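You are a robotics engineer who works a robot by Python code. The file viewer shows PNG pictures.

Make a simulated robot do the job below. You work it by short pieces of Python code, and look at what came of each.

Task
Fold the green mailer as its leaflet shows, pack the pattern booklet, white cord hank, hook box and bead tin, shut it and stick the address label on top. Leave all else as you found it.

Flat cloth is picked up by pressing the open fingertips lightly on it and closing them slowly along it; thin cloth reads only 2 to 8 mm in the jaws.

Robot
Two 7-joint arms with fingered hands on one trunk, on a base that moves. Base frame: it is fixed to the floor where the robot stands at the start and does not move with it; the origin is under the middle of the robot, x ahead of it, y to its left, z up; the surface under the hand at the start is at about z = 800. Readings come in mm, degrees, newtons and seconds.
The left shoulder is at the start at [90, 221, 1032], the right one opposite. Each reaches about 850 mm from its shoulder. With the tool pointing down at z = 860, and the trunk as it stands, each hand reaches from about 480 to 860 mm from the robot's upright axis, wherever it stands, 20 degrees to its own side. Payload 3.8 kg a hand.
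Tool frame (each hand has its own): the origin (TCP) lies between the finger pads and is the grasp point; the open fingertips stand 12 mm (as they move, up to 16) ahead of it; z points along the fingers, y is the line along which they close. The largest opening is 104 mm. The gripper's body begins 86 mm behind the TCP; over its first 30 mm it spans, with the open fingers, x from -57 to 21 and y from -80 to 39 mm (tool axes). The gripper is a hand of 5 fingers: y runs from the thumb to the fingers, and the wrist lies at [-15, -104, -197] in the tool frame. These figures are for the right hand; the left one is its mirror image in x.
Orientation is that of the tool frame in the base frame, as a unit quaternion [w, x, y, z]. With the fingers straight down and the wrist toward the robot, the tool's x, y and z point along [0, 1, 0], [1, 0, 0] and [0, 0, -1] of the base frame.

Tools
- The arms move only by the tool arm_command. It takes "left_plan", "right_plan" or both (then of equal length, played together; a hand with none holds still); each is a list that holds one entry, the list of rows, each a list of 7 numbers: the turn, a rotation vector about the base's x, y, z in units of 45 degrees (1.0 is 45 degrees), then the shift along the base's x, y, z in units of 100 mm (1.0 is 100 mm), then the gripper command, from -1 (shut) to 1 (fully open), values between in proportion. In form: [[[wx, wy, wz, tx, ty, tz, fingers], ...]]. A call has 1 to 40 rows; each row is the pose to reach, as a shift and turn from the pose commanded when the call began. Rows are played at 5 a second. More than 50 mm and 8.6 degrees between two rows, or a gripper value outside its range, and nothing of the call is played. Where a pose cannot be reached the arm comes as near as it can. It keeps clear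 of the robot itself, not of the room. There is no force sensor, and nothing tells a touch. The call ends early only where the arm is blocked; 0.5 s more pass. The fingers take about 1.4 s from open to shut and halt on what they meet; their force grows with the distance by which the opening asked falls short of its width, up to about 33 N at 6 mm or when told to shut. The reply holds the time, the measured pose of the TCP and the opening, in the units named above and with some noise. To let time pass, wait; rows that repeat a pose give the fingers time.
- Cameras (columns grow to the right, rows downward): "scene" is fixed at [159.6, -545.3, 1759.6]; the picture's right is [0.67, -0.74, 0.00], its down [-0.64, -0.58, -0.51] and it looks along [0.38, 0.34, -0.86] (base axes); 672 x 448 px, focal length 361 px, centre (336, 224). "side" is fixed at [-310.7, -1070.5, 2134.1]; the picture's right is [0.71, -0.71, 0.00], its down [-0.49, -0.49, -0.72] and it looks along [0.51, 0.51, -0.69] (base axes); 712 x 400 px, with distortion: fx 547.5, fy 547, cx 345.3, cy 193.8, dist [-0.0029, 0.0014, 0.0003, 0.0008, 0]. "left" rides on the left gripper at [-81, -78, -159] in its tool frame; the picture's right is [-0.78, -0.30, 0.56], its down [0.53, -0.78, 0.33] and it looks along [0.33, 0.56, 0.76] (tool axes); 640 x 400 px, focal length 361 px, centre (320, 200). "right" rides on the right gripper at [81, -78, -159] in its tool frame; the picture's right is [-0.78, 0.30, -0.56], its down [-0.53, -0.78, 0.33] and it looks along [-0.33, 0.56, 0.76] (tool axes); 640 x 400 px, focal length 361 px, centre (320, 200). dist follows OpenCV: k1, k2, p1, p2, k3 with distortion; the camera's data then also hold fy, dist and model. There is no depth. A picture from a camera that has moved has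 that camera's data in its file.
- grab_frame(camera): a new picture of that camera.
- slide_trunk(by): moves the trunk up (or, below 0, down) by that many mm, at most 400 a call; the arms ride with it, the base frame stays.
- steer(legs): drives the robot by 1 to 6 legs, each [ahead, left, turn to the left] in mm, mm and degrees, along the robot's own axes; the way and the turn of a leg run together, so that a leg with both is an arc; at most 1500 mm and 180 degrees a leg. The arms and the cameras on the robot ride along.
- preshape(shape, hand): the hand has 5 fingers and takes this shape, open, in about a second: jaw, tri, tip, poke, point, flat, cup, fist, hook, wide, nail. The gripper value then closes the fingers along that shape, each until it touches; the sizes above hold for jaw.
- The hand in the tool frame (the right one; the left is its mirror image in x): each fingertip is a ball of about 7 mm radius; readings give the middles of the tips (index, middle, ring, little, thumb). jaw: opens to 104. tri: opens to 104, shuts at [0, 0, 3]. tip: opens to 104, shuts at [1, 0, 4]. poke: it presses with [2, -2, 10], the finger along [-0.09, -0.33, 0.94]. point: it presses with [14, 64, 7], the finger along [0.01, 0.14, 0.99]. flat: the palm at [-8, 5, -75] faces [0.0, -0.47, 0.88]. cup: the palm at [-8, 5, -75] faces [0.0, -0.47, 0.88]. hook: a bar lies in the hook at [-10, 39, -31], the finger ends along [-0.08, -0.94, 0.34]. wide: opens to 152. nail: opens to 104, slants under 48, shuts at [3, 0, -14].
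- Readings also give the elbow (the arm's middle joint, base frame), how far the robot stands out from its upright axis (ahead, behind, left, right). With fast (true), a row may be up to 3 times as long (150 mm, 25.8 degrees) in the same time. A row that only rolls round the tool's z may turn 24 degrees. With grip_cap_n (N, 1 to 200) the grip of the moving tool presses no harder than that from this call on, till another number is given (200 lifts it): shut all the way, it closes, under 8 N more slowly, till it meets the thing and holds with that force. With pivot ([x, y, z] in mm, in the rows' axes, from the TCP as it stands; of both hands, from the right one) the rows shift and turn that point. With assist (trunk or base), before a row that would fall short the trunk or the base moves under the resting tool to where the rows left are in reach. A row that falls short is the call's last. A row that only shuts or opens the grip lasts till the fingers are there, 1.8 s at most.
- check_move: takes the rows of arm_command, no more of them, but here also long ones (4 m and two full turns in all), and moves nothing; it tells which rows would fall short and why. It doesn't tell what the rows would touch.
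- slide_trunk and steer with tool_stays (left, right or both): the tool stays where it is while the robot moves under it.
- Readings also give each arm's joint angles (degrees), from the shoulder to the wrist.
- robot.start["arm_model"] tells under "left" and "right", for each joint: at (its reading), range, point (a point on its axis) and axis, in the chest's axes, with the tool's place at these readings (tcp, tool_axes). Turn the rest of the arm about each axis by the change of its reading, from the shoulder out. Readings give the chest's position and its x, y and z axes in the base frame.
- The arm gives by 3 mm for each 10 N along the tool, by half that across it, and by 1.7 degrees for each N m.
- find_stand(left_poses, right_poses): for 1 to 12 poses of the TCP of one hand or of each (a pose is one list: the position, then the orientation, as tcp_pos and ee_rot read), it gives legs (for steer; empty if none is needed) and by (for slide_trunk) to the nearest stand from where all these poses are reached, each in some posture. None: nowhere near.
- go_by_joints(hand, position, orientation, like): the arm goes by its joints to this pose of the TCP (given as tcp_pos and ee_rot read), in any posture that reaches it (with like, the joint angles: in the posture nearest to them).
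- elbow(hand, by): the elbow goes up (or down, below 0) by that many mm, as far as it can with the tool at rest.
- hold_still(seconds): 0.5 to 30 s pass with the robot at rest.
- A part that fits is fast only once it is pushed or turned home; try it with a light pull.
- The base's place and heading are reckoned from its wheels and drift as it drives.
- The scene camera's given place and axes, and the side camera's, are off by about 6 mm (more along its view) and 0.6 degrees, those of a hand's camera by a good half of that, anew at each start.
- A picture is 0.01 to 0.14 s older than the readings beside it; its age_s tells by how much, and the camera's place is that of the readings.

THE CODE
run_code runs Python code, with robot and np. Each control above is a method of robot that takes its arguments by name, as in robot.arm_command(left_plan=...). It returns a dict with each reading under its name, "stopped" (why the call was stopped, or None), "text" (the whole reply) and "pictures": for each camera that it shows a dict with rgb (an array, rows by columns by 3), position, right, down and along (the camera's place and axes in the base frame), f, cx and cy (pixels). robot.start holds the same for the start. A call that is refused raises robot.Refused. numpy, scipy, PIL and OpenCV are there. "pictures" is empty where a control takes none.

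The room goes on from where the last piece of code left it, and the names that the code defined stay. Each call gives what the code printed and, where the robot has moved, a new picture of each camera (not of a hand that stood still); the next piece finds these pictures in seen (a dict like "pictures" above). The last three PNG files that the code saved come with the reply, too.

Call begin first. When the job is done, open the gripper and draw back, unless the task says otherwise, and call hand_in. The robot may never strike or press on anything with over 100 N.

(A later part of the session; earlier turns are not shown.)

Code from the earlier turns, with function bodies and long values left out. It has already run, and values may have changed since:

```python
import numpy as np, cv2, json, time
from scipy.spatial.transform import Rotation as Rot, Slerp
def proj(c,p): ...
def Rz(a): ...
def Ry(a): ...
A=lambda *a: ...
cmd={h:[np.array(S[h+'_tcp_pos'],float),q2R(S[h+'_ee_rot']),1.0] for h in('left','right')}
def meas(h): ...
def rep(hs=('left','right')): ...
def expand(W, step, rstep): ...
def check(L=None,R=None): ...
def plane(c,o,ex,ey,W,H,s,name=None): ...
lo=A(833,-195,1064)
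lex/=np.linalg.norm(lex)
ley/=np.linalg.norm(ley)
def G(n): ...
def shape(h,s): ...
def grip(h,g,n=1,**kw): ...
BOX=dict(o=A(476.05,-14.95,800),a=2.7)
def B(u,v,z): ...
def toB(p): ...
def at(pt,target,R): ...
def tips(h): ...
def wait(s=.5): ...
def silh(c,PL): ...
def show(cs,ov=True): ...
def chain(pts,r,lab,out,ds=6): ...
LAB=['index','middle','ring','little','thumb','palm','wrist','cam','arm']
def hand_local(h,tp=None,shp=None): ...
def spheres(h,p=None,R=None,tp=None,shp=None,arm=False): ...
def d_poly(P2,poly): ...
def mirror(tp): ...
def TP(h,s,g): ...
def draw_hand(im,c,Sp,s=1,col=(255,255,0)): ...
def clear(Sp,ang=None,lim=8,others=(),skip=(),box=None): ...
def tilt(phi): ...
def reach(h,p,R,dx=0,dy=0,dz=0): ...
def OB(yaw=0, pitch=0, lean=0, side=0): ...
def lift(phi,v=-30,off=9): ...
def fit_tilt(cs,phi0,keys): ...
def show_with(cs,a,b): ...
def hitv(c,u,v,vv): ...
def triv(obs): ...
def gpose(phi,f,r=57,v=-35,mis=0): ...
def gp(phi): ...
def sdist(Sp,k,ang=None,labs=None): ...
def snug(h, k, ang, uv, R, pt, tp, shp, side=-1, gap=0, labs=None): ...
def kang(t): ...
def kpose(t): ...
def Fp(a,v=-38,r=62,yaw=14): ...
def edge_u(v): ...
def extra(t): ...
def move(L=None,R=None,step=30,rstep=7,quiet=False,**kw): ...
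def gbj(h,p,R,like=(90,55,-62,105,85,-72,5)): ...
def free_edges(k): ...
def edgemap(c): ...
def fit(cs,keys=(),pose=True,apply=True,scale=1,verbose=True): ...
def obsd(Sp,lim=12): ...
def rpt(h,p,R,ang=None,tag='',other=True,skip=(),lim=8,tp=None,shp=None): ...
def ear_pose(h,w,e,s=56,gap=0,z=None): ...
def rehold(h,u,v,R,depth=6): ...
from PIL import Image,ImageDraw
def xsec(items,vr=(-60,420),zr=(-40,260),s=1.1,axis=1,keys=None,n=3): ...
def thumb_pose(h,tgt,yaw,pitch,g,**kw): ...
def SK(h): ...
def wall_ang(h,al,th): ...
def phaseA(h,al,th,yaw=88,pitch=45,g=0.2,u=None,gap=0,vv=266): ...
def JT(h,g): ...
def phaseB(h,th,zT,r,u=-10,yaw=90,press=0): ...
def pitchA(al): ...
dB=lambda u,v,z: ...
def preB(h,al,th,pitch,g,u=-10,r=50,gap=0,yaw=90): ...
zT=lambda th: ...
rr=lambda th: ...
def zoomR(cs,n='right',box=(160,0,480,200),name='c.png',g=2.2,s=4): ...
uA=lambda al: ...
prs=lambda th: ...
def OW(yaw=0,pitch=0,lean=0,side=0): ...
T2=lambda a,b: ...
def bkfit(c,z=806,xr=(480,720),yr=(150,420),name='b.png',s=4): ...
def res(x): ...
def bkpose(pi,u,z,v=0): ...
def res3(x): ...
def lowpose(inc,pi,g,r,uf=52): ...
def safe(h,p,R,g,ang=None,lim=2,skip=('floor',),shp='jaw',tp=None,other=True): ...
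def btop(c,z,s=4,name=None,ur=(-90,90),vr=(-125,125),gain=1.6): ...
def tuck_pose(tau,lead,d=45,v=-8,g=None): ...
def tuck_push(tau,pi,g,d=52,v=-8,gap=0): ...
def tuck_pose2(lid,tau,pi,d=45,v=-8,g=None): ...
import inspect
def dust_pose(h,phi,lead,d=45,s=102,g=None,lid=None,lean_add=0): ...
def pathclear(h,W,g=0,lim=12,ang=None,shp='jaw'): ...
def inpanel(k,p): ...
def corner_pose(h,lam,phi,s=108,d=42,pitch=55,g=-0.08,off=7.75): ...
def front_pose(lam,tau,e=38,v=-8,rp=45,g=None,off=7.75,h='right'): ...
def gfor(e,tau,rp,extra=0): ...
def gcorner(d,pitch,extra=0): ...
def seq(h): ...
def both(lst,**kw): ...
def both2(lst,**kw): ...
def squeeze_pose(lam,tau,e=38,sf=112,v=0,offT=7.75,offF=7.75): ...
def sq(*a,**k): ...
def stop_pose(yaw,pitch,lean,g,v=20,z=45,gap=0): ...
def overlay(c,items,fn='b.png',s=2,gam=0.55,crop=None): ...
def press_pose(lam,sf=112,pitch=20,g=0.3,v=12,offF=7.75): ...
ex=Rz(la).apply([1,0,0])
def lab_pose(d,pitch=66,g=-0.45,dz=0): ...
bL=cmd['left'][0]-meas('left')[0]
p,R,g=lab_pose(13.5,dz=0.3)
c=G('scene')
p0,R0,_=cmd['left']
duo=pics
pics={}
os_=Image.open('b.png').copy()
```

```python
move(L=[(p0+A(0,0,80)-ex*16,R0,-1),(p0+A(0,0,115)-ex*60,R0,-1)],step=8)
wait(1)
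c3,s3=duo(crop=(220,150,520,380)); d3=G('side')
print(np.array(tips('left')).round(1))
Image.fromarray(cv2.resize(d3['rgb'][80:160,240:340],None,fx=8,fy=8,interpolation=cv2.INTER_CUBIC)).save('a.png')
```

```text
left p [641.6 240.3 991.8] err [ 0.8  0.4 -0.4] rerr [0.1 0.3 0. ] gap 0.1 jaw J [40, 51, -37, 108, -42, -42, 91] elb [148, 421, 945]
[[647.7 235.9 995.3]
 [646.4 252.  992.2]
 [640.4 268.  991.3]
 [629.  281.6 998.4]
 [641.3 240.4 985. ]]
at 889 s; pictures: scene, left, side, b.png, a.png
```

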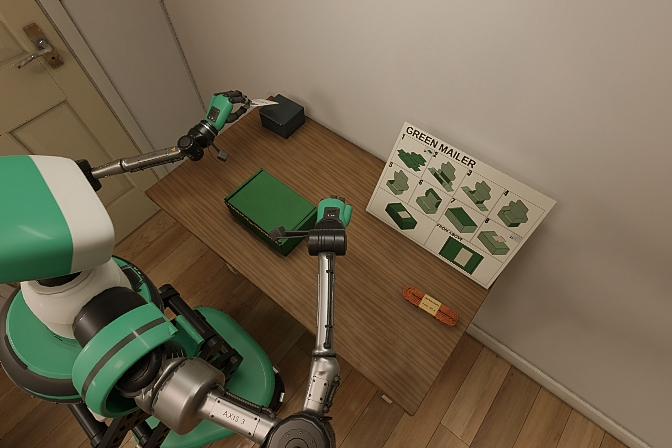

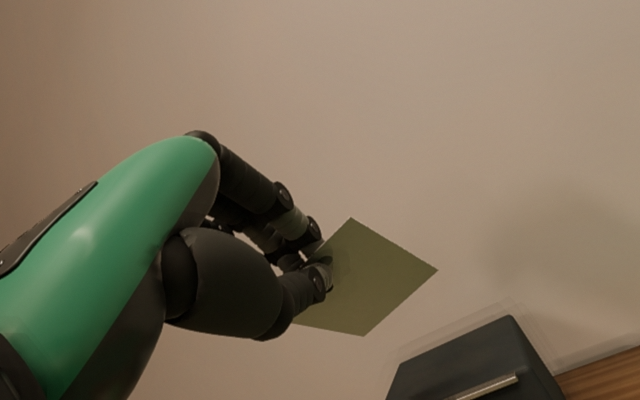

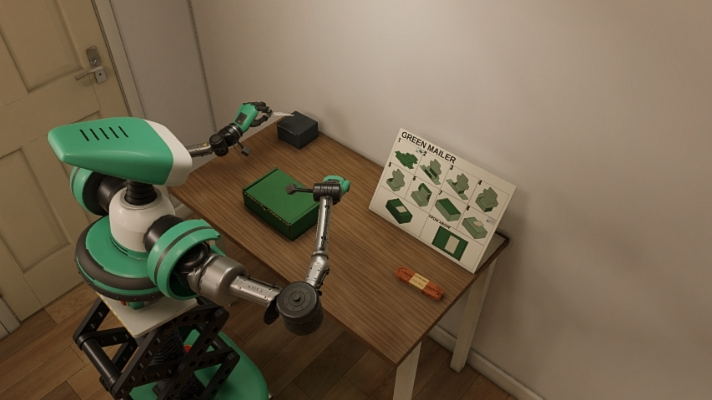

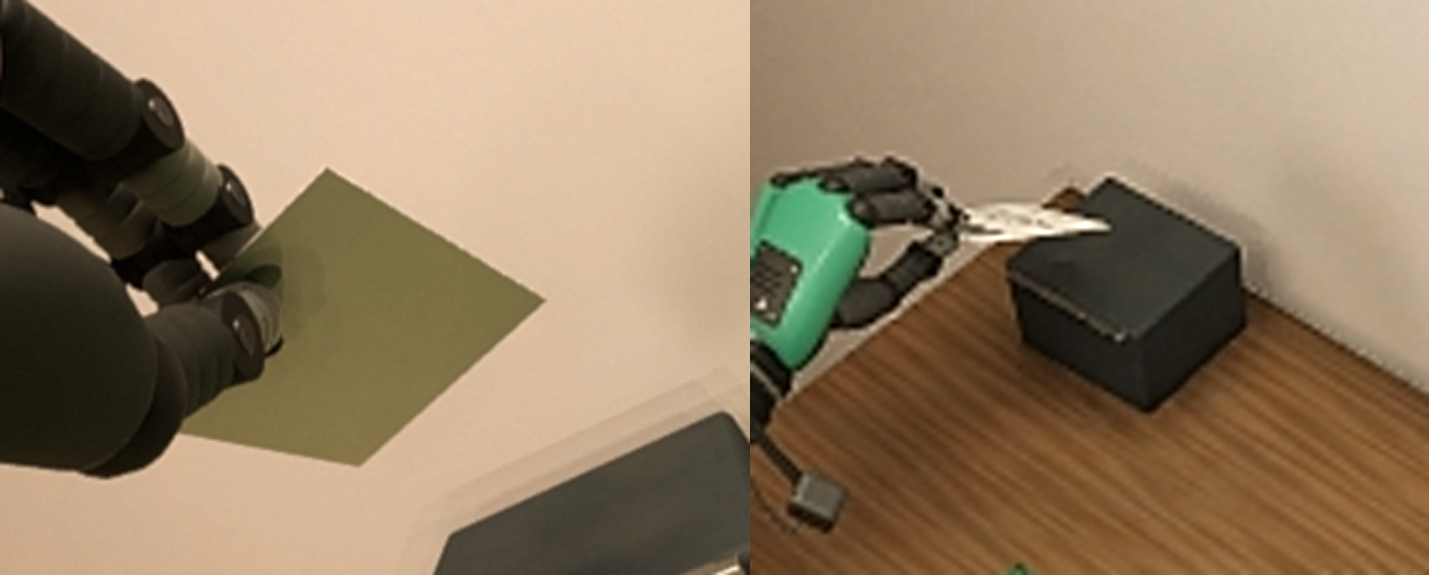

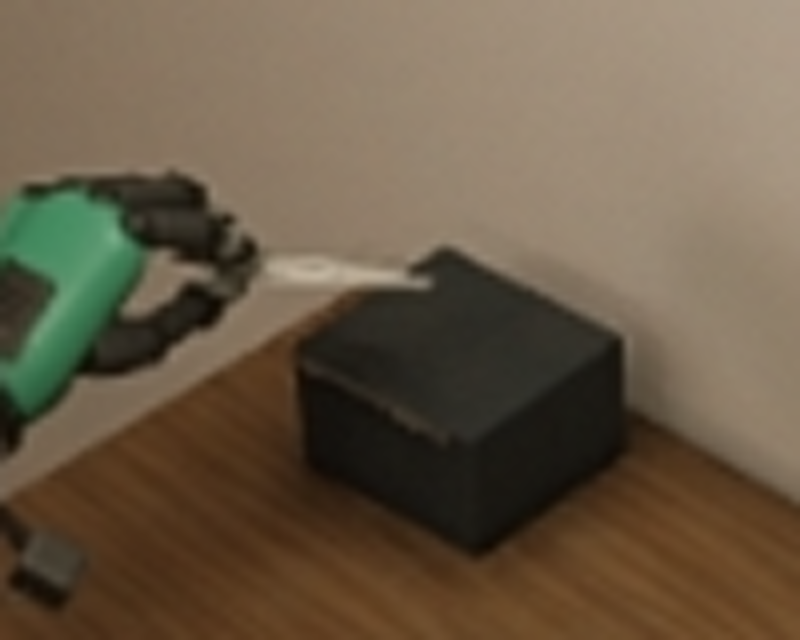

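```python
from scipy.optimize import least_squares
LW,LL=75.5,112.5
LC={'NR':A(0,-LW/2,0),'FR':A(LL,-LW/2,0),'FL':A(LL,LW/2,0),'NL':A(0,LW/2,0)}
def fit_label(obs,edges,pinch=None,x0=None):
    def res(x):
        R=Rot.from_rotvec(x[3:]); r=[]
        for c,k,uv in obs: r+=list(proj(c,x[:3]+R.apply(LC[k]))-uv)
        for c,k1,k2,uv in edges:
            a,b=proj(c,x[:3]+R.apply(LC[k1])),proj(c,x[:3]+R.apply(LC[k2])); d=(b-a)/np.linalg.norm(b-a); w=np.array(uv)-a; r.append(d[0]*w[1]-d[1]*w[0])
        if pinch is not None: r.append(R.apply([0,0,1])@(pinch-x[:3])*1.0)
        return r
    s=least_squares(res,x0); return s.x[:3],Rot.from_rotvec(s.x[3:]),np.round(s.fun,1)
pm,Rm=meas('left'); T=np.array(tips('left')); pinch=(T[4]+(T[0]+T[1])/2)/2
f=lambda x,y:A(220+x/2.5,150+y/2.5)
lp,lR,e=fit_label([(c3,'NR',f(327,168)),(c3,'FR',f(546,300)),(c3,'FL',f(360,466))],[(c3,'FL','NL',f(184,432)),(c3,'NR','NL',f(222,273))],pinch,np.r_[pinch-[12,0,-5],-0.3,0.45,0.07])
print(e); print('origin',lp.round(1),'euler zyx',lR.as_euler('ZYX',degrees=True).round(1))
print('tips in label frame',lR.inv().apply(T-lp).round(1))
LH=(Rm.inv().apply(lp-pm),Rm.inv()*lR); print(LH[0].round(1),LH[1].as_matrix().round(2))
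for k in LC: print(k,((proj(s3,lp+lR.apply(LC[k]))-[210,60])*575/110+[750,0]).round(),((proj(d3,lp+lR.apply(LC[k]))-[240,80])*8).round())
```

```text
[-0.1 -0.1  0.   0.  -0.  -0.  -0.   0.1  0. ]
origin [635.1 241.6 994.5] euler zyx [  1.   28.9 -14.5]
tips in label frame [[10.6 -7.4  5.1]
 [11.2  9.   6. ]
 [ 6.6 25.4  6.6]
 [-6.6 38.7 10.8]
 [10.   0.  -5.5]]
[ 1.6 -0.1 -7.4] [[-0.05  0.97  0.22]
 [-0.08 -0.23  0.97]
 [ 1.    0.03  0.09]]
NR [989. 246.] [291. 286.]
FR [1122.  231.] [463. 292.]
FL [1034.  208.] [345. 265.]
NL [899. 221.] [171. 258.]
at 889 s; pictures: none, as the robot has not moved
```

```python
print(lo,lex,ley)
cam_p=A(81,-78,-159); cam_al=A(-0.33,0.56,0.76)
tgt=lo+lex*300+ley*60; print(tgt.round())
for R,p in [(OW(15,20),A(520,-330,960)),(OW(0,10),A(540,-370,950)),(OW(10,15),A(540,-330,940))]:
    cp=p+R.apply(cam_p); d=R.inv().apply(tgt-cp)
    uv=320+361*(d@A(-0.78,0.30,-0.56))/(d@cam_al),200+361*(d@A(-0.53,-0.78,0.33))/(d@cam_al)
    print(np.round(uv),np.linalg.norm(d).round(),reach('right',p,R))
for yaw in (-20,-40,-55):
    R=OW(yaw,15); p=A(540,-480,960)
    cp=p+R.apply(cam_p); d=R.inv().apply(tgt-cp)
    uv=320+361*(d@A(-0.78,0.30,-0.56))/(d@cam_al),200+361*(d@A(-0.53,-0.78,0.33))/(d@cam_al)
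    print(yaw,np.round(uv),np.linalg.norm(d).round(),reach('right',p,R))
```

```text
[ 833. -195. 1064.] [ 0.04261528 -0.99909156  0.        ] [-0.49764297 -0.03295649 -0.86675564]
[ 816. -497. 1012.]
[518. 183.] 494.0 ok[76, 86, -64, 117, 68, -38, 25]
[498.  84.] 441.0 ok[83, 78, -67, 109, 63, -56, 36]
[540. 152.] 468.0 ok[79, 79, -66, 112, 63, -46, 31]
-20 [327. -31.] 390.0 ok[83, 84, -68, 105, 52, -56, 50]
-40 [ 231. -105.] 358.0 ok[87, 77, -71, 105, 40, -76, 71]
-55 [ 129. -171.] 329.0 ok[91, 70, -75, 101, 36, -90, 82]
at 889 s; pictures: none, as the robot has not moved
```

```python
tgt=lo+lex*300+ley*245; best=[]
for yaw in (-30,-15,0,15,30):
  for pitch in (-20,-10,0,10):
    for x in (520,560):
      for y in (-340,-400,-460,-520):
        for z in (900,940):
            R=OW(yaw,pitch); p=A(x,y,z); cp=p+R.apply(cam_p); d=R.inv().apply(tgt-cp)
            u,v=320+361*(d@A(-0.78,0.30,-0.56))/(d@cam_al),200+361*(d@A(-0.53,-0.78,0.33))/(d@cam_al)
            if 80<u<580 and 55<v<85 and not (300<u<480 and v>70): best.append((np.linalg.norm(d).round(),yaw,pitch,x,y,z,round(u),round(v)))
for b in sorted(best)[:12]:
    R=OW(b[1],b[2]); p=A(*b[3:6]); print(b,reach('right',p,R),obsd(spheres('right',p,R,JT('right',0.3),'jaw'),lim=50))
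```

```text
(np.float64(296.0), -30, 0, 560, -520, 900, 233, 60) ok[85, 71, -72, 83, 60, -65, 45] 
(np.float64(304.0), -15, -20, 560, -460, 900, 393, 62) ok[94, 57, -75, 65, 77, -80, 21] 
(np.float64(312.0), -15, 0, 560, -520, 900, 284, 77) ok[84, 73, -70, 80, 70, -59, 24] 
(np.float64(317.0), -30, -10, 560, -520, 940, 233, 63) ok[94, 64, -72, 70, 68, -78, 34] 
(np.float64(329.0), -15, -10, 560, -520, 940, 283, 76) ok[93, 65, -70, 68, 75, -74, 16] 
(np.float64(336.0), 15, -20, 520, -520, 900, 441, 62) ok[91, 64, -72, 61, 87, -80, -20] 
(np.float64(340.0), 0, -20, 520, -460, 900, 447, 65) ok[91, 66, -74, 76, 82, -79, 8] 
(np.float64(350.0), -30, -20, 560, -400, 940, 383, 65) ok[100, 55, -80, 73, 75, -88, 46] 
(np.float64(353.0), -15, 10, 520, -520, 900, 268, 73) ok[77, 88, -71, 99, 62, -45, 37] 
(np.float64(358.0), -30, 10, 520, -460, 900, 274, 73) ok[80, 81, -73, 109, 44, -64, 67] 
(np.float64(359.0), -30, -20, 560, -340, 900, 468, 61) ok[96, 52, -81, 79, 72, -85, 56] 
(np.float64(359.0), -30, 10, 520, -520, 940, 194, 82) ok[83, 85, -70, 102, 52, -62, 55]
at 889 s; pictures: none, as the robot has not moved
```

```python
W=[(A(520,-400,970),OW(10,0),None),(A(555,-515,945),OW(-15,-8),None)]
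pathclear('right',W,lim=30)
r=check(R=W)
move(R=W,step=30); wait(0.5)
c=G('right')
im=plane(c,lo,lex,ley,430,310,3.4); Image.fromarray(np.clip(im*1.3,0,255).astype(np.uint8)).save('a.png')
```

```text
every row is in reach
right fingertips at the last pose, as now bent (base frame): [[596.0, -519.0, 935.0], [592.0, -535.0, 935.0], [588.0, -551.0, 939.0], [588.0, -566.0, 952.0], [515.0, -503.0, 948.0]]
right p [ 556.9 -513.8  944.2] err [ 1.9  1.2 -0.8] rerr [-0.1  0.  -0.2] gap 69.0 jaw J [106, 68, -90, 72, 81, -68, 20] elb [152, -496, 1124]
at 892 s; pictures: scene, right, side, a.png
```

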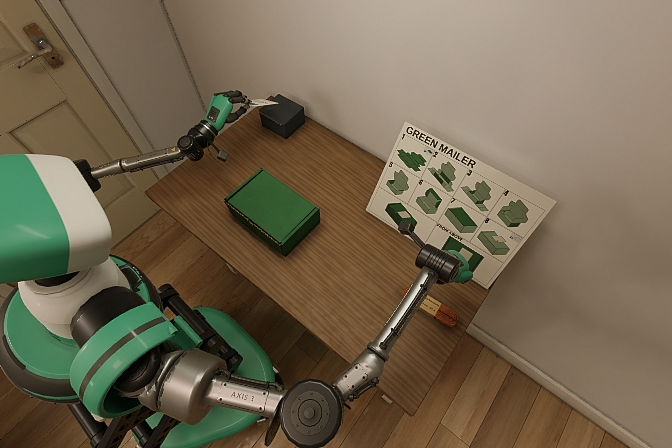

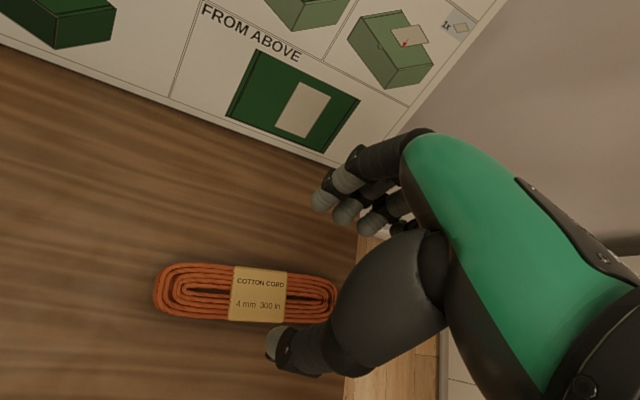

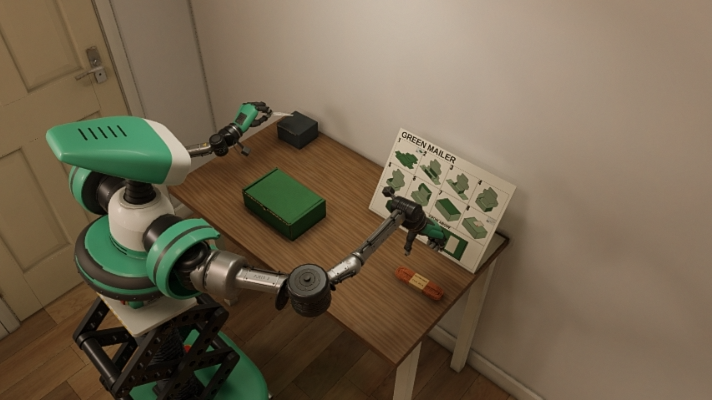

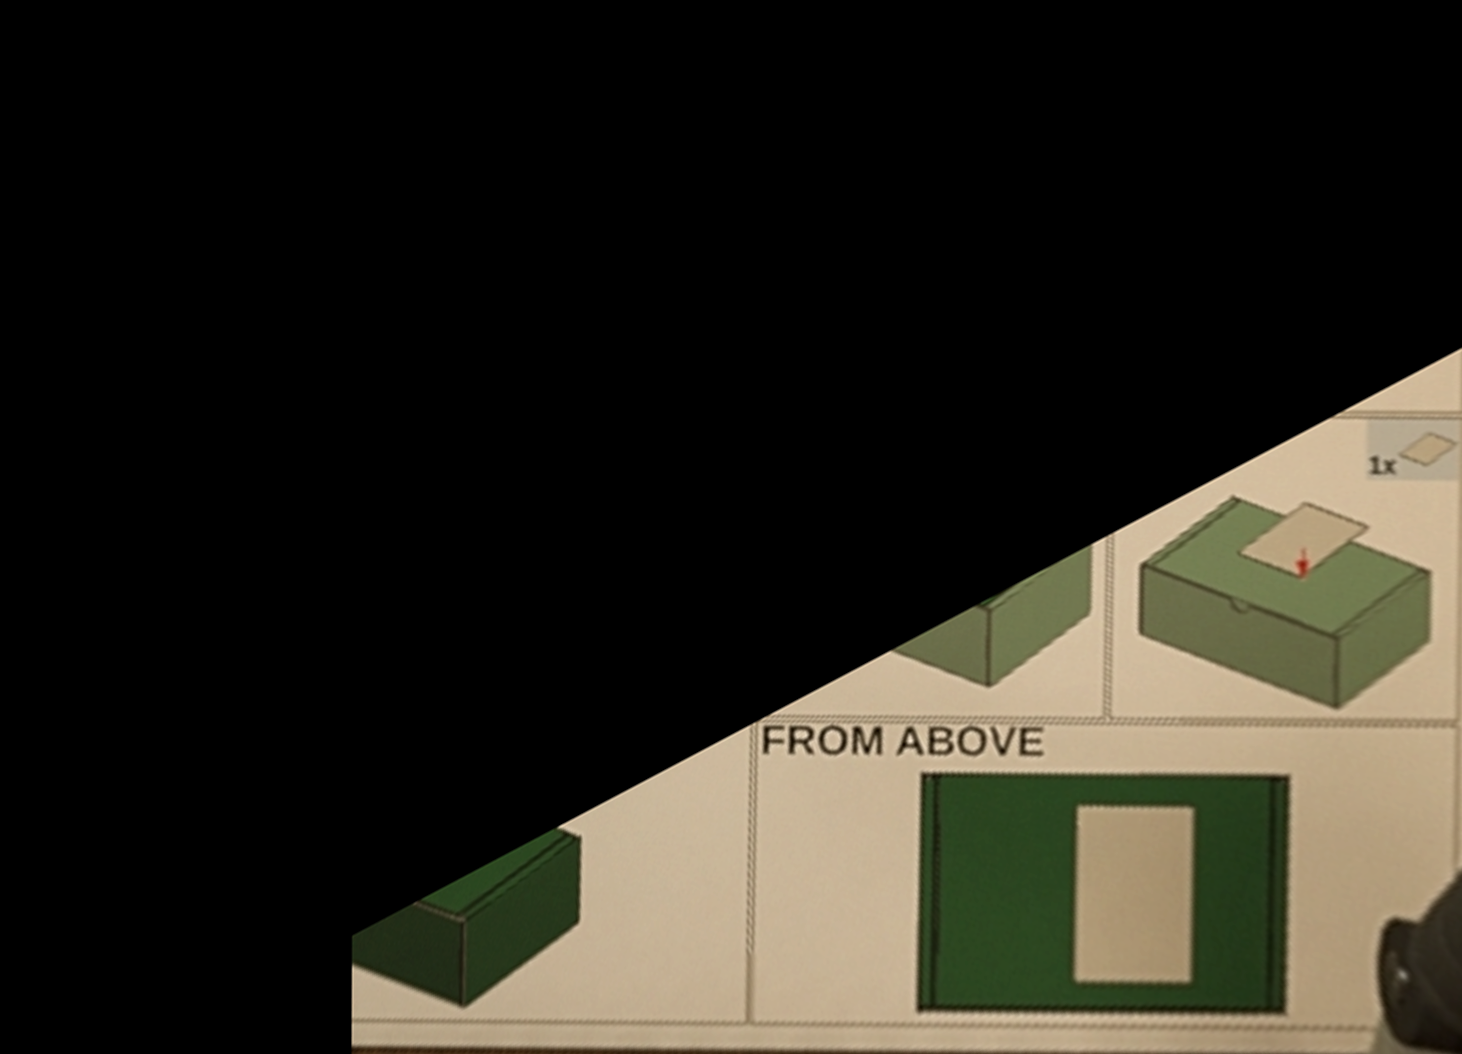

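```python
def place_pose(al,gap=0,u=56.0,v=-20,zl=80.8):
    Rl=Rz(BOX['a'])*Ry(al); o=B(u,v,zl+gap)-Rl.apply(A(LL,0,0))
    Rh=Rl*LH[1].inv(); return o-Rh.apply(LH[0]),Rh,-1
items=[]
for al in (14,18,22,26):
    p,R,g=place_pose(al); rpt('left',p,R,tag=f'{al} {toB(p).round()}',tp=JT('left',-1),shp='jaw',lim=25,other=False)
    items.append(([spheres('left',p,R,JT('left',-1),'jaw')],None,f'{al}'))
xsec(items,vr=(-330,140),zr=(-10,260),axis=0,keys=['floor','F','K','lid','tuck'],n=2,s=1.5)
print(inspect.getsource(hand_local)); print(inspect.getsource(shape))
```

```text
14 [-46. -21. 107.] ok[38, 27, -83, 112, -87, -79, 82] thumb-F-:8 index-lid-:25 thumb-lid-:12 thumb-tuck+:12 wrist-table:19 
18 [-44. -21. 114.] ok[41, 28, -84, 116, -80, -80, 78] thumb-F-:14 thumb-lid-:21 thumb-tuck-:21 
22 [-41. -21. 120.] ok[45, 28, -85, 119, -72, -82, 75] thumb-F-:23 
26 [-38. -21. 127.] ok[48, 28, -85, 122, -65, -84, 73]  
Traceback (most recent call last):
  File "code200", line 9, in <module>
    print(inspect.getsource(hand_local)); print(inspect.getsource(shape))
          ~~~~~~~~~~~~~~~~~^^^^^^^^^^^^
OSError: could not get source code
at 892 s; pictures: b.png
```

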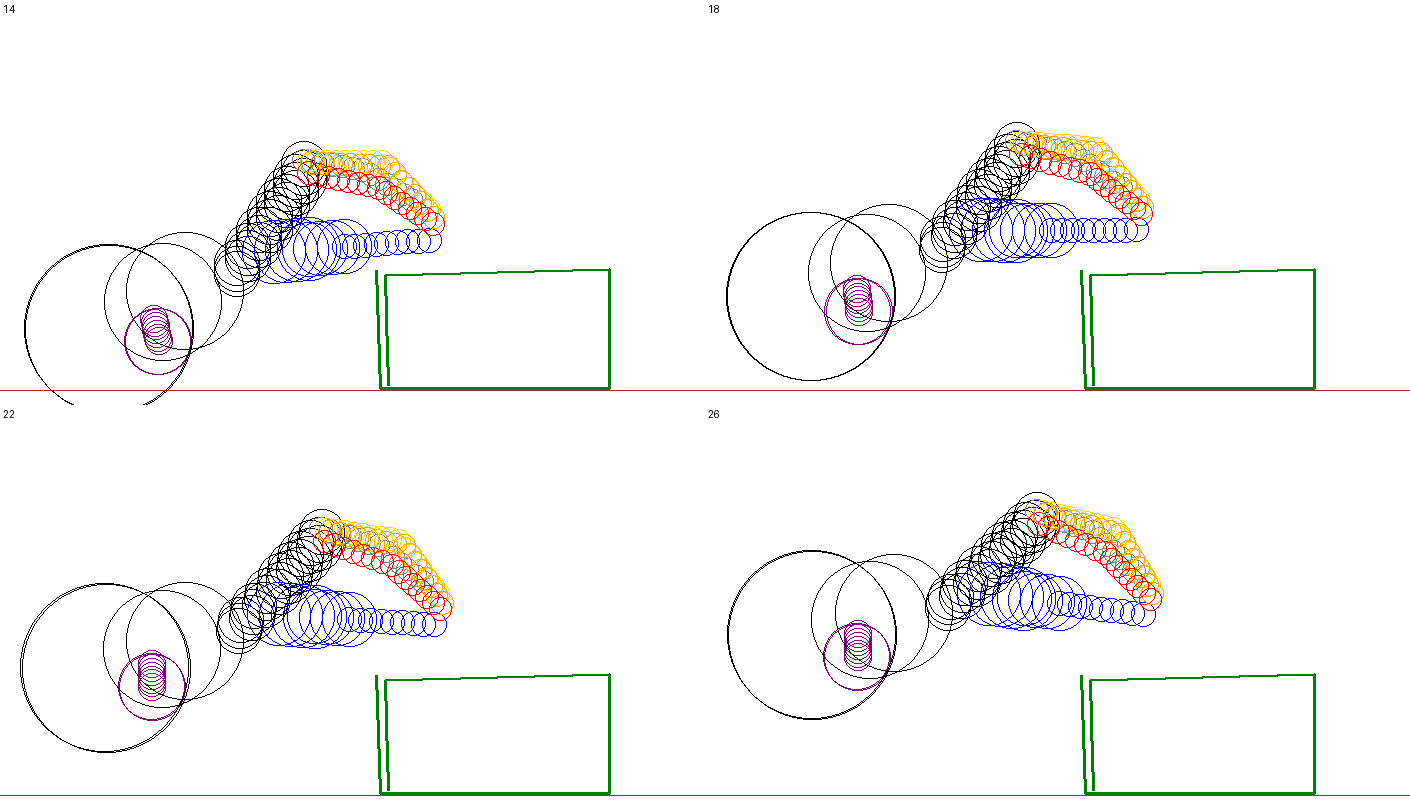

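```python
W=[(A(520,-400,980),OW(10,0),None),(B(45,-200,190),OB(55,15),1)]
r=check(R=W)
move(R=W,step=30)
shape('right','poke')
pm,Rm=meas('right'); TP=Rm.inv().apply(np.array(tips('right'))-pm); print(TP.round(1), cmd['right'][2])
def pin_pose(u,v,z,yaw=55,pitch=15):
    R=OB(yaw,pitch); return at(TP[0],B(u,v,z),R),R,None
pL,RL,_=place_pose(15); SL=spheres('left',pL,RL,JT('left',-1),'jaw')
p,R,_=pin_pose(47,-20,90)
Sp=spheres('right',p,R,arm=True); print(reach('right',p,R),clear(Sp,others=[SL],lim=25),obsd(Sp))
print([toB(p+R.apply(t)).round().tolist() for t in TP])
```

```text
every row is in reach
right fingertips at the last pose, as now bent (base frame): [[541.0, -178.0, 997.0], [555.0, -188.0, 997.0], [568.0, -197.0, 1001.0], [579.0, -207.0, 1014.0], [501.0, -249.0, 976.0]]
right p [ 525.  -217.9  989.7] err [ 2.9 -1.5 -0.3] rerr [ 0.  -0.3  0.3] gap 101.1 jaw J [104, 67, -86, 99, 118, -51, -34] elb [157, -497, 1112]
[[  1.5   5.6   4.5]
 [ -8.5  -3.8 -41. ]
 [-25.2  -6.8 -50.5]
 [-39.   -9.1 -55.1]
 [  9.7   0.5 -38.2]] 1.0
ok[77, 44, -69, 103, 77, -46, -4] index-K+:23 index-lid-:2 thumb-lid-:23 
[[47.0, -20.0, 90.0], [43.0, -43.0, 132.0], [54.0, -57.0, 140.0], [63.0, -67.0, 144.0], [31.0, -28.0, 130.0]]
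at 896 s; pictures: scene, right, side
```

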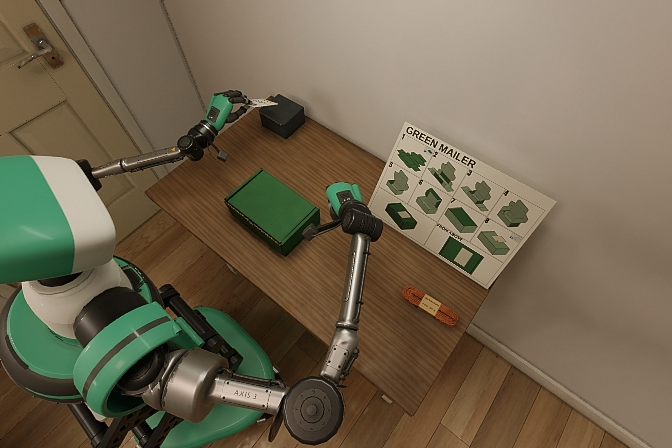

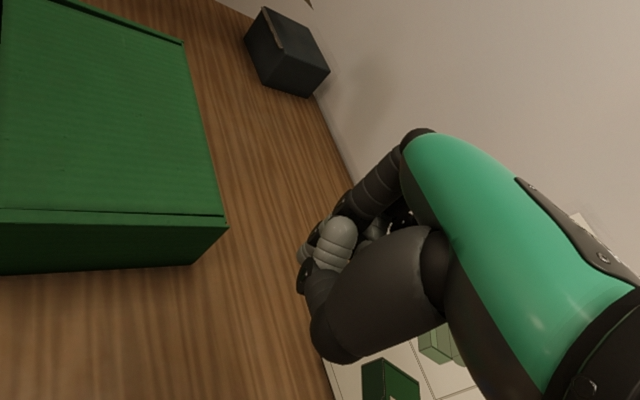

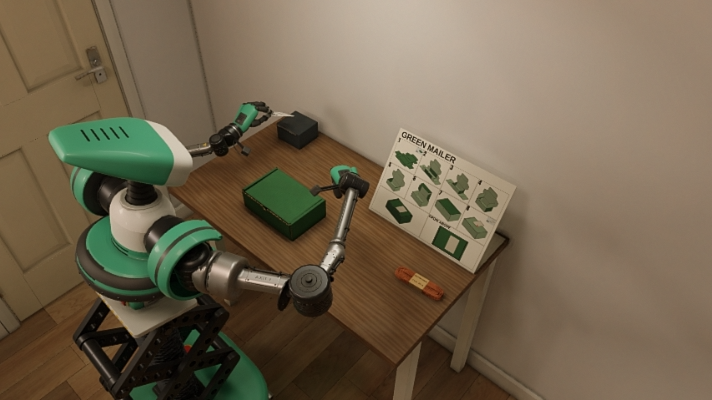

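```python
def lab_clear(Sp,o,Rl):
    Lc=Rl.inv().apply(Sp[:,:3]-o); d=np.linalg.norm(np.c_[np.maximum(0,abs(Lc[:,0]-LL/2)-LL/2),np.maximum(0,abs(Lc[:,1])-LW/2),Lc[:,2]],axis=1)-Sp[:,3]
    return {LAB[int(l)]:round(float(d[Sp[:,4]==l].min())) for l in np.unique(Sp[:,4]) if d[Sp[:,4]==l].min()<40}
oL=pL+RL.apply(LH[0]); RlL=RL*LH[1]
for yaw,pitch in [(55,15),(55,0),(75,5),(90,5),(75,-5)]:
    p,R,_=pin_pose(47,-20,90,yaw,pitch); Sp=spheres('right',p,R,arm=True)
    print(yaw,pitch,reach('right',p,R),clear(Sp,others=[SL],lim=25),lab_clear(Sp,oL,RlL))
ph,Rh,_=place_pose(15,gap=20)
W=[(A(540,130,1000),OW(3,70,side=0),-1),(ph+A(15,0,55),Rh,-1),(ph,Rh,-1)]
pathclear('left',W,lim=15)
r=check(L=W+[place_pose(15)]+[(pL+dB(-30,0,0),RL,-0.6),(pL+dB(-40,30,60),RL,-0.6)])
for w in expand({'left':W},30,7)['left']:
    print(min(toB(w[0]+w[1].apply(LH[0]+LH[1].apply(LC[k])))[2] for k in LC).round(),end=' ')
```

```text
55 15 ok[77, 44, -69, 103, 77, -46, -4] index-K+:23 index-lid-:2 thumb-lid-:23 {'index': -1, 'middle': 27, 'ring': 38, 'thumb': 13}
55 0 ok[86, 36, -73, 95, 79, -62, -1] index-K+:23 index-lid-:2 {'index': -1, 'middle': 29, 'thumb': 22}
75 5 ok[82, 34, -67, 87, 95, -64, -32] index-K+:23 index-lid-:2 {'index': -1, 'middle': 30, 'thumb': 21}
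90 5 ok[83, 29, -66, 76, 103, -73, -52] index-K+:23 index-lid-:2 {'index': -1, 'middle': 30, 'thumb': 23}
75 -5 ok[88, 29, -72, 83, 92, -71, -28] index-K+:23 index-lid-:2 {'index': -1, 'middle': 30, 'thumb': 26}
every row is in reach
left fingertips at the last pose, as now bent (base frame): [[392.0, -19.0, 971.0], [391.0, -1.0, 974.0], [387.0, 15.0, 976.0], [375.0, 28.0, 983.0], [388.0, -10.0, 963.0]]
136.0 139.0 142.0 144.0 147.0 148.0 149.0 151.0 152.0 153.0 154.0 156.0 128.0 101.0
at 896 s; pictures: scene, side
```

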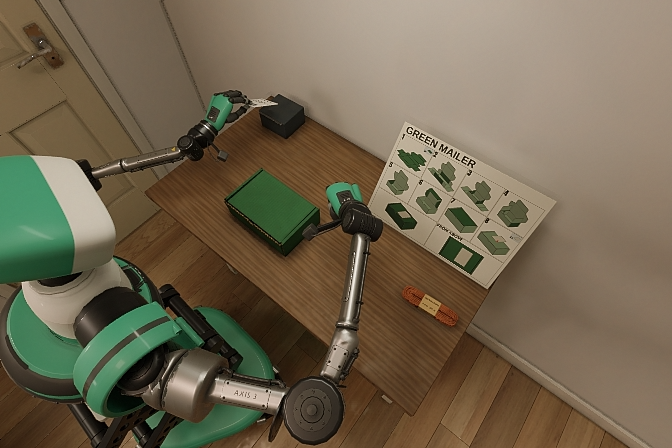

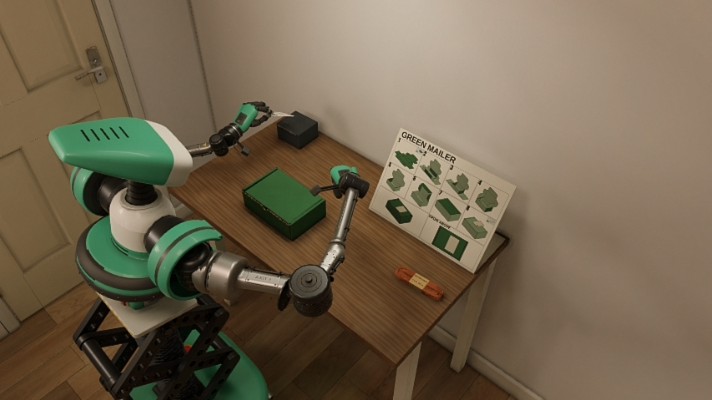

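```python
move(R=(B(60,-140,160),OB(62,3),None),step=25,quiet=True)
move(L=W,step=18,rstep=4)
wait(0.5)
def label_view(cs,o,Rl,fn='b.png'):
    ims=[]
    for n,s,crop in [('right',2,(0,0,400,400)),('scene',6,(215,150,348,283))]:
        c=cs[n]; im=cv2.resize(np.clip(c['rgb']*1.3,0,255).astype(np.uint8),None,fx=s,fy=s,interpolation=cv2.INTER_CUBIC)
        P=np.array([o+Rl.apply(LC[k]) for k in ('NR','FR','FL','NL')]); T=np.array([B(u,v,80) for u,v in [(-56.5,-57.75),(56,-57.75),(56,17.75),(-56.5,17.75)]])
        Bx=np.array([B(u,v,80.5) for u,v in [(-78.3,-119.3),(78.3,-119.3),(78.3,119.3),(-78.3,119.3)]])
        for Pw,col in ((P,(255,0,0)),(T,(0,255,255)),(Bx,(255,0,255))): cv2.polylines(im,[np.round((proj(c,Pw)*s-.5)*16).astype(np.int32)],True,col,1,cv2.LINE_AA,4)
        im=im[crop[1]*s:crop[3]*s,crop[0]*s:crop[2]*s]; ims.append(cv2.resize(im,(800,800)))
    Image.fromarray(np.hstack(ims)).save(fn)
cs={n:G(n) for n in ('left','right','scene','side')}
pm,Rm=meas('left'); label_view(cs,pm+Rm.apply(LH[0]),Rm*LH[1]); show(cs,True)
```

```text
left p [427.6 -41.6 928.9] err [ 0.6 -1.4  0.6] rerr [ 0.   0.3 -0.2] gap 0.1 jaw J [30, 25, -72, 117, -89, -69, 76] elb [128, 303, 847]
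at 903 s; pictures: scene, right, left, side, b.png, a.png
```

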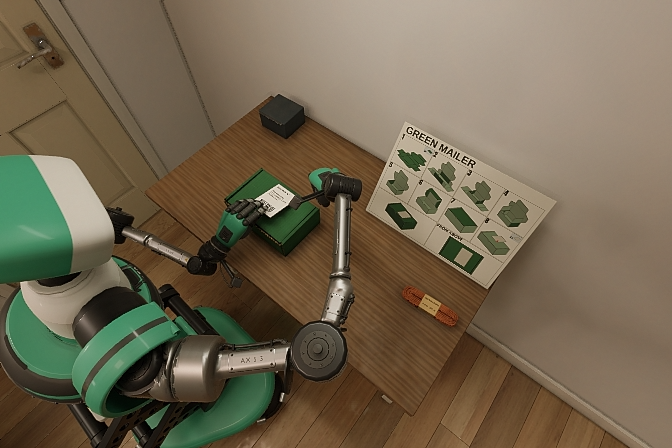

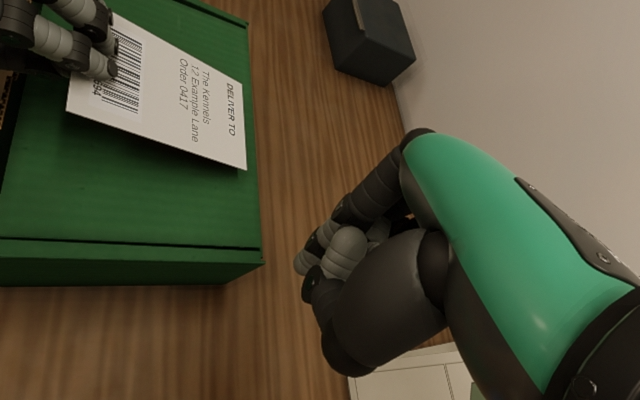

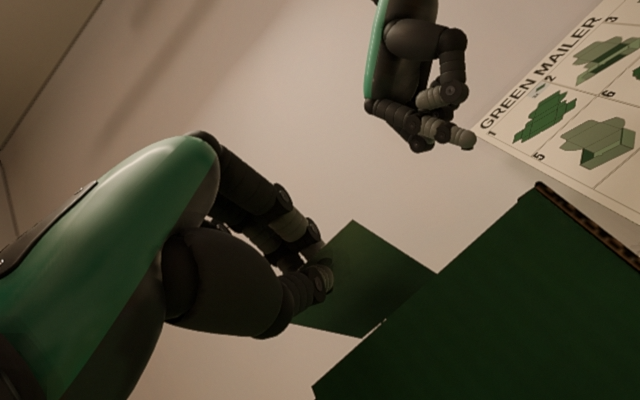

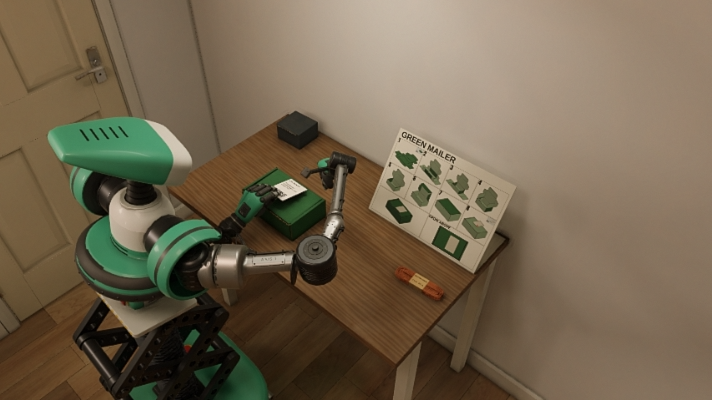

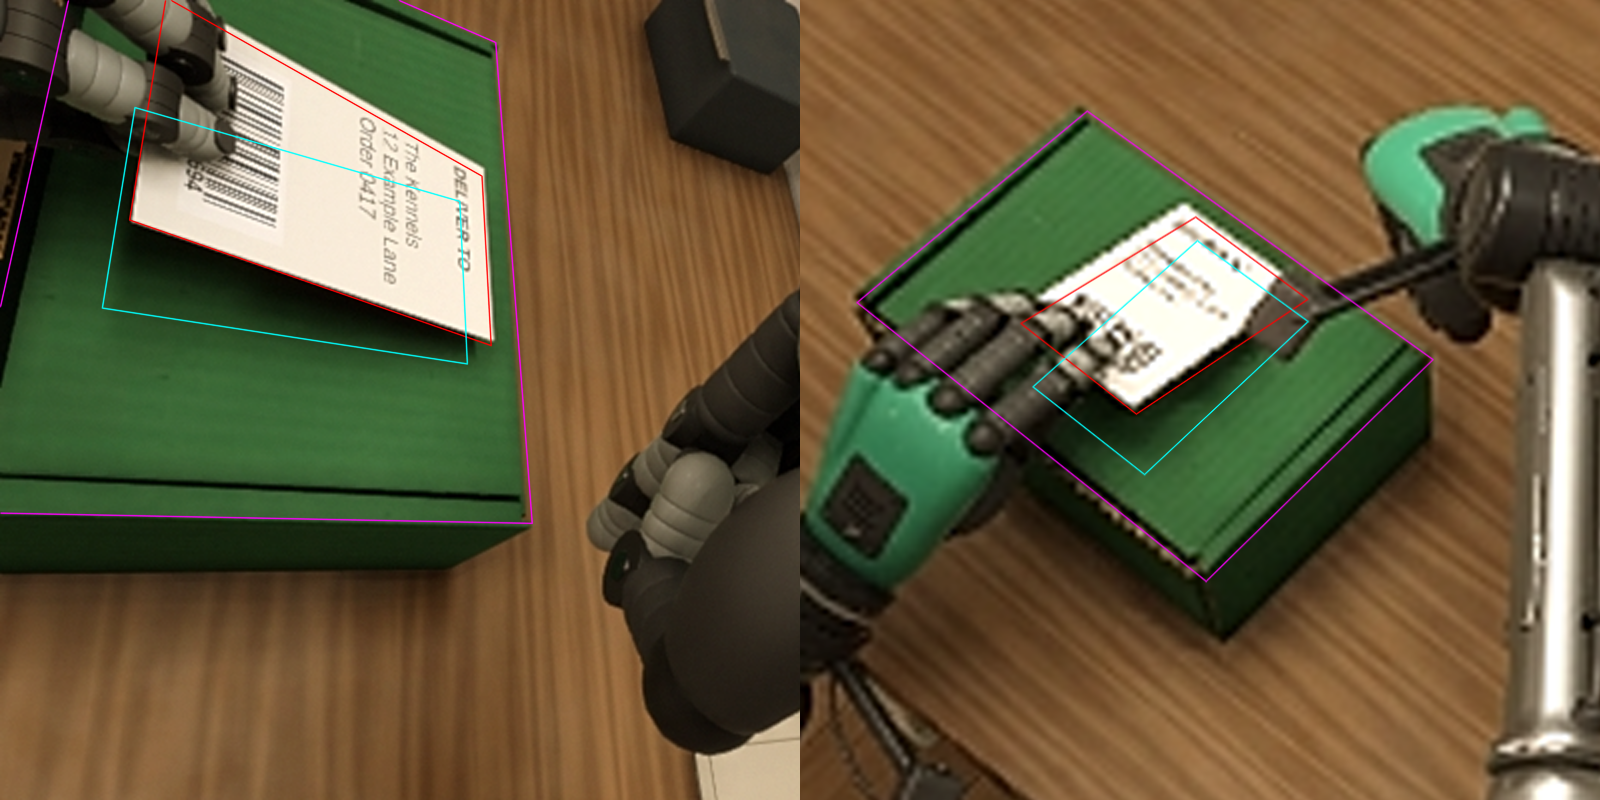

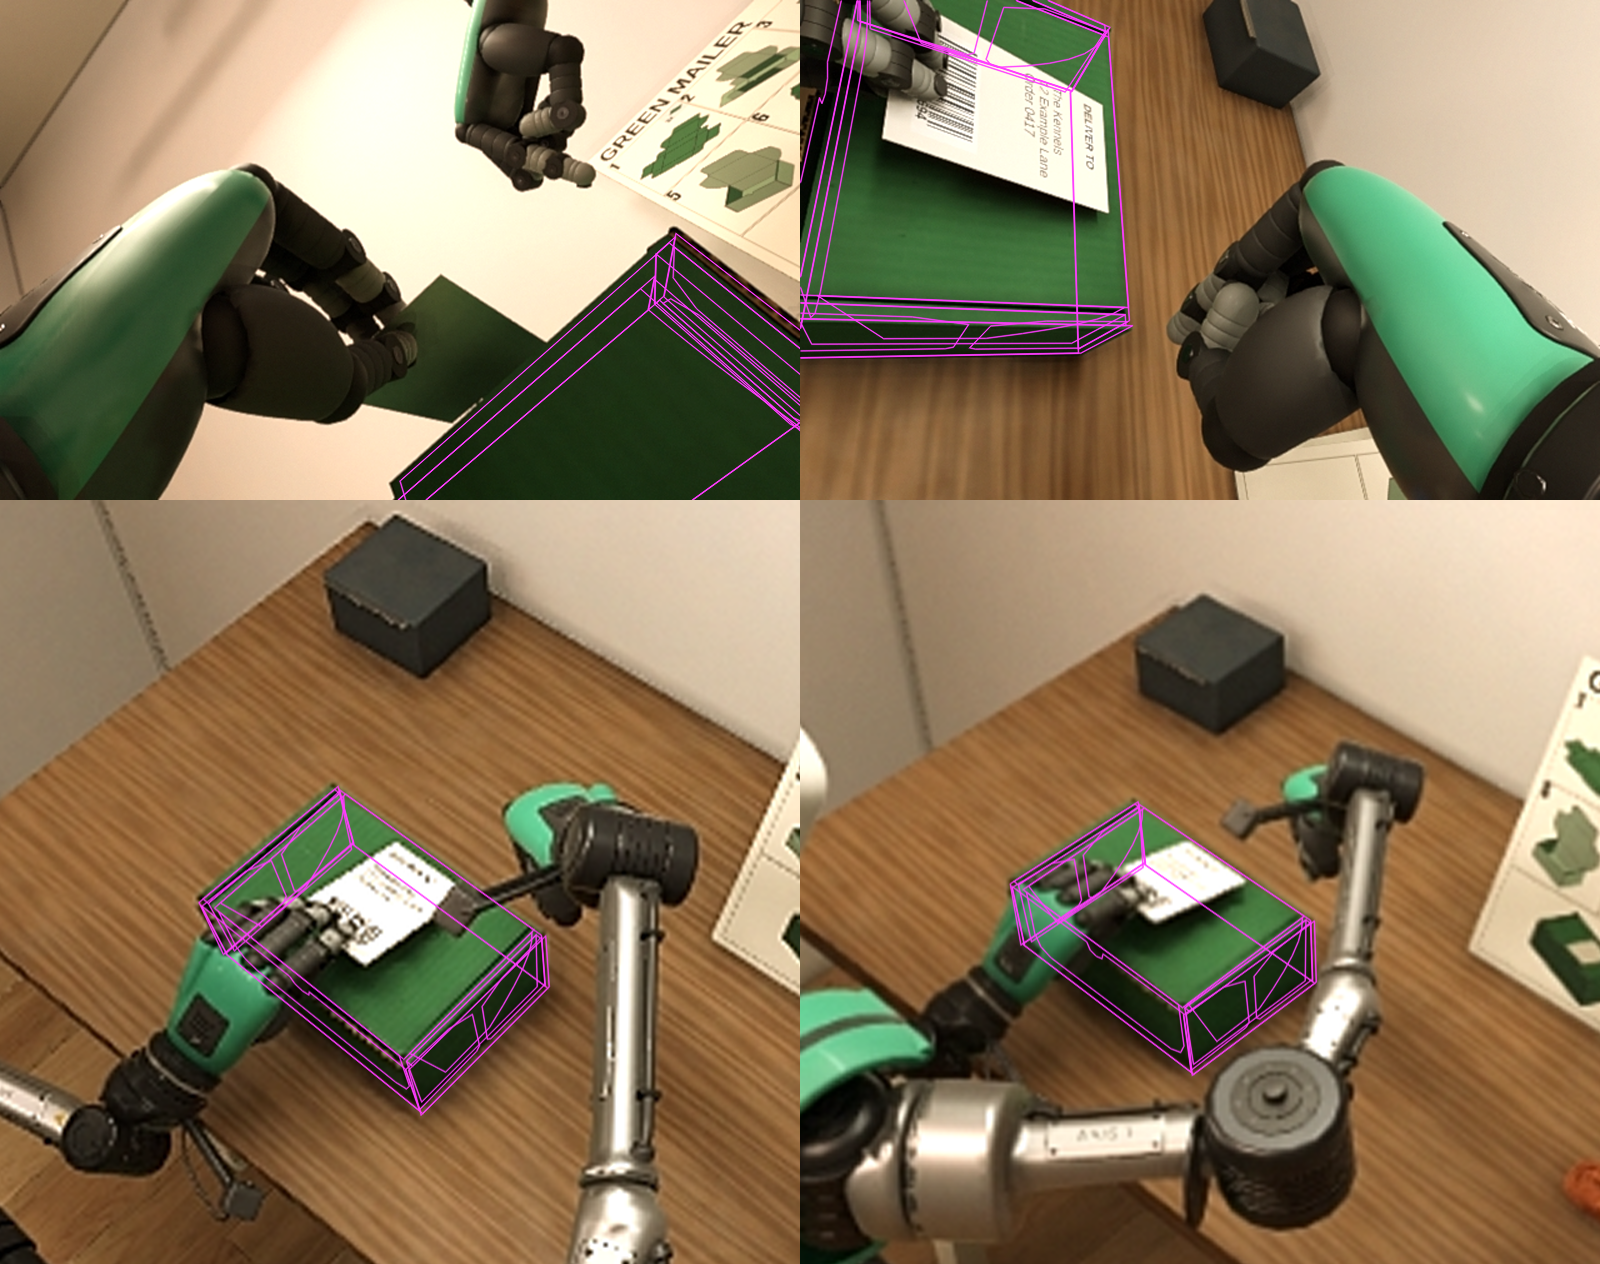

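```python
cR,cL=cs['right'],cs['left']; T=np.array(tips('left')); pinch=(T[4]+(T[0]+T[1])/2)/2
o0,Rl0=pm+Rm.apply(LH[0]),Rm*LH[1]
lp,lR,e=fit_label([(cR,'NR',A(66,110)),(cR,'FR',A(247,170.5)),(cR,'FL',A(242,84.5)),(cL,'NR',A(352.8,219.8)),(cL,'FL',A(361.5,338))],[(cR,'FL','NL',A(113,12.5))],pinch,np.r_[o0,Rl0.as_rotvec()])
print(e,(Rz(-BOX['a'])*lR).as_euler('ZYX',degrees=True).round(1))
for k in LC: print(k,toB(lp+lR.apply(LC[k])).round(1),toB(o0+Rl0.apply(LC[k])).round(1))
LH=(Rm.inv().apply(lp-pm),Rm.inv()*lR)
bL=cmd['left'][0]-pm
p,R,g=place_pose(15,gap=3,u=55.5); move(L=(p+bL,R,-1),step=4,rstep=2)
wait(0.5)
cs={n:G(n) for n in ('left','right','scene','side')}
pm,Rm=meas('left'); label_view(cs,pm+Rm.apply(LH[0]),Rm*LH[1])
for k in LC: print(k,toB(pm+Rm.apply(LH[0]+LH[1].apply(LC[k]))).round(1))
```

```text
[ 0.3 -0.8 -0.7 -1.1 -0.5 -0.5  0.9  0.2  1.3 -0.9  0.3 -0.5] [ 0.6 15.   1.2]
NR [-51.8 -58.1 130. ] [-52.3 -59.2 130.6]
FR [ 56.9 -57.  100.9] [ 56.2 -59.8 100.8]
FL [ 56.5  18.5 102.4] [ 56.6  15.7 100.8]
NL [-52.2  17.3 131.5] [-51.9  16.3 130.7]
left p [426.6 -40.  910.3] err [ 0.8 -0.1 -0.2] rerr [0.1 0.2 0.1] gap 0.1 jaw J [29, 25, -73, 115, -91, -70, 80] elb [124, 302, 846]
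NR [-53.  -56.6 112. ]
FR [ 55.6 -56.2  82.4]
FL [55.4 19.3 82.6]
NL [-53.1  18.9 112.2]
at 905 s; pictures: scene, left, side, b.png
```

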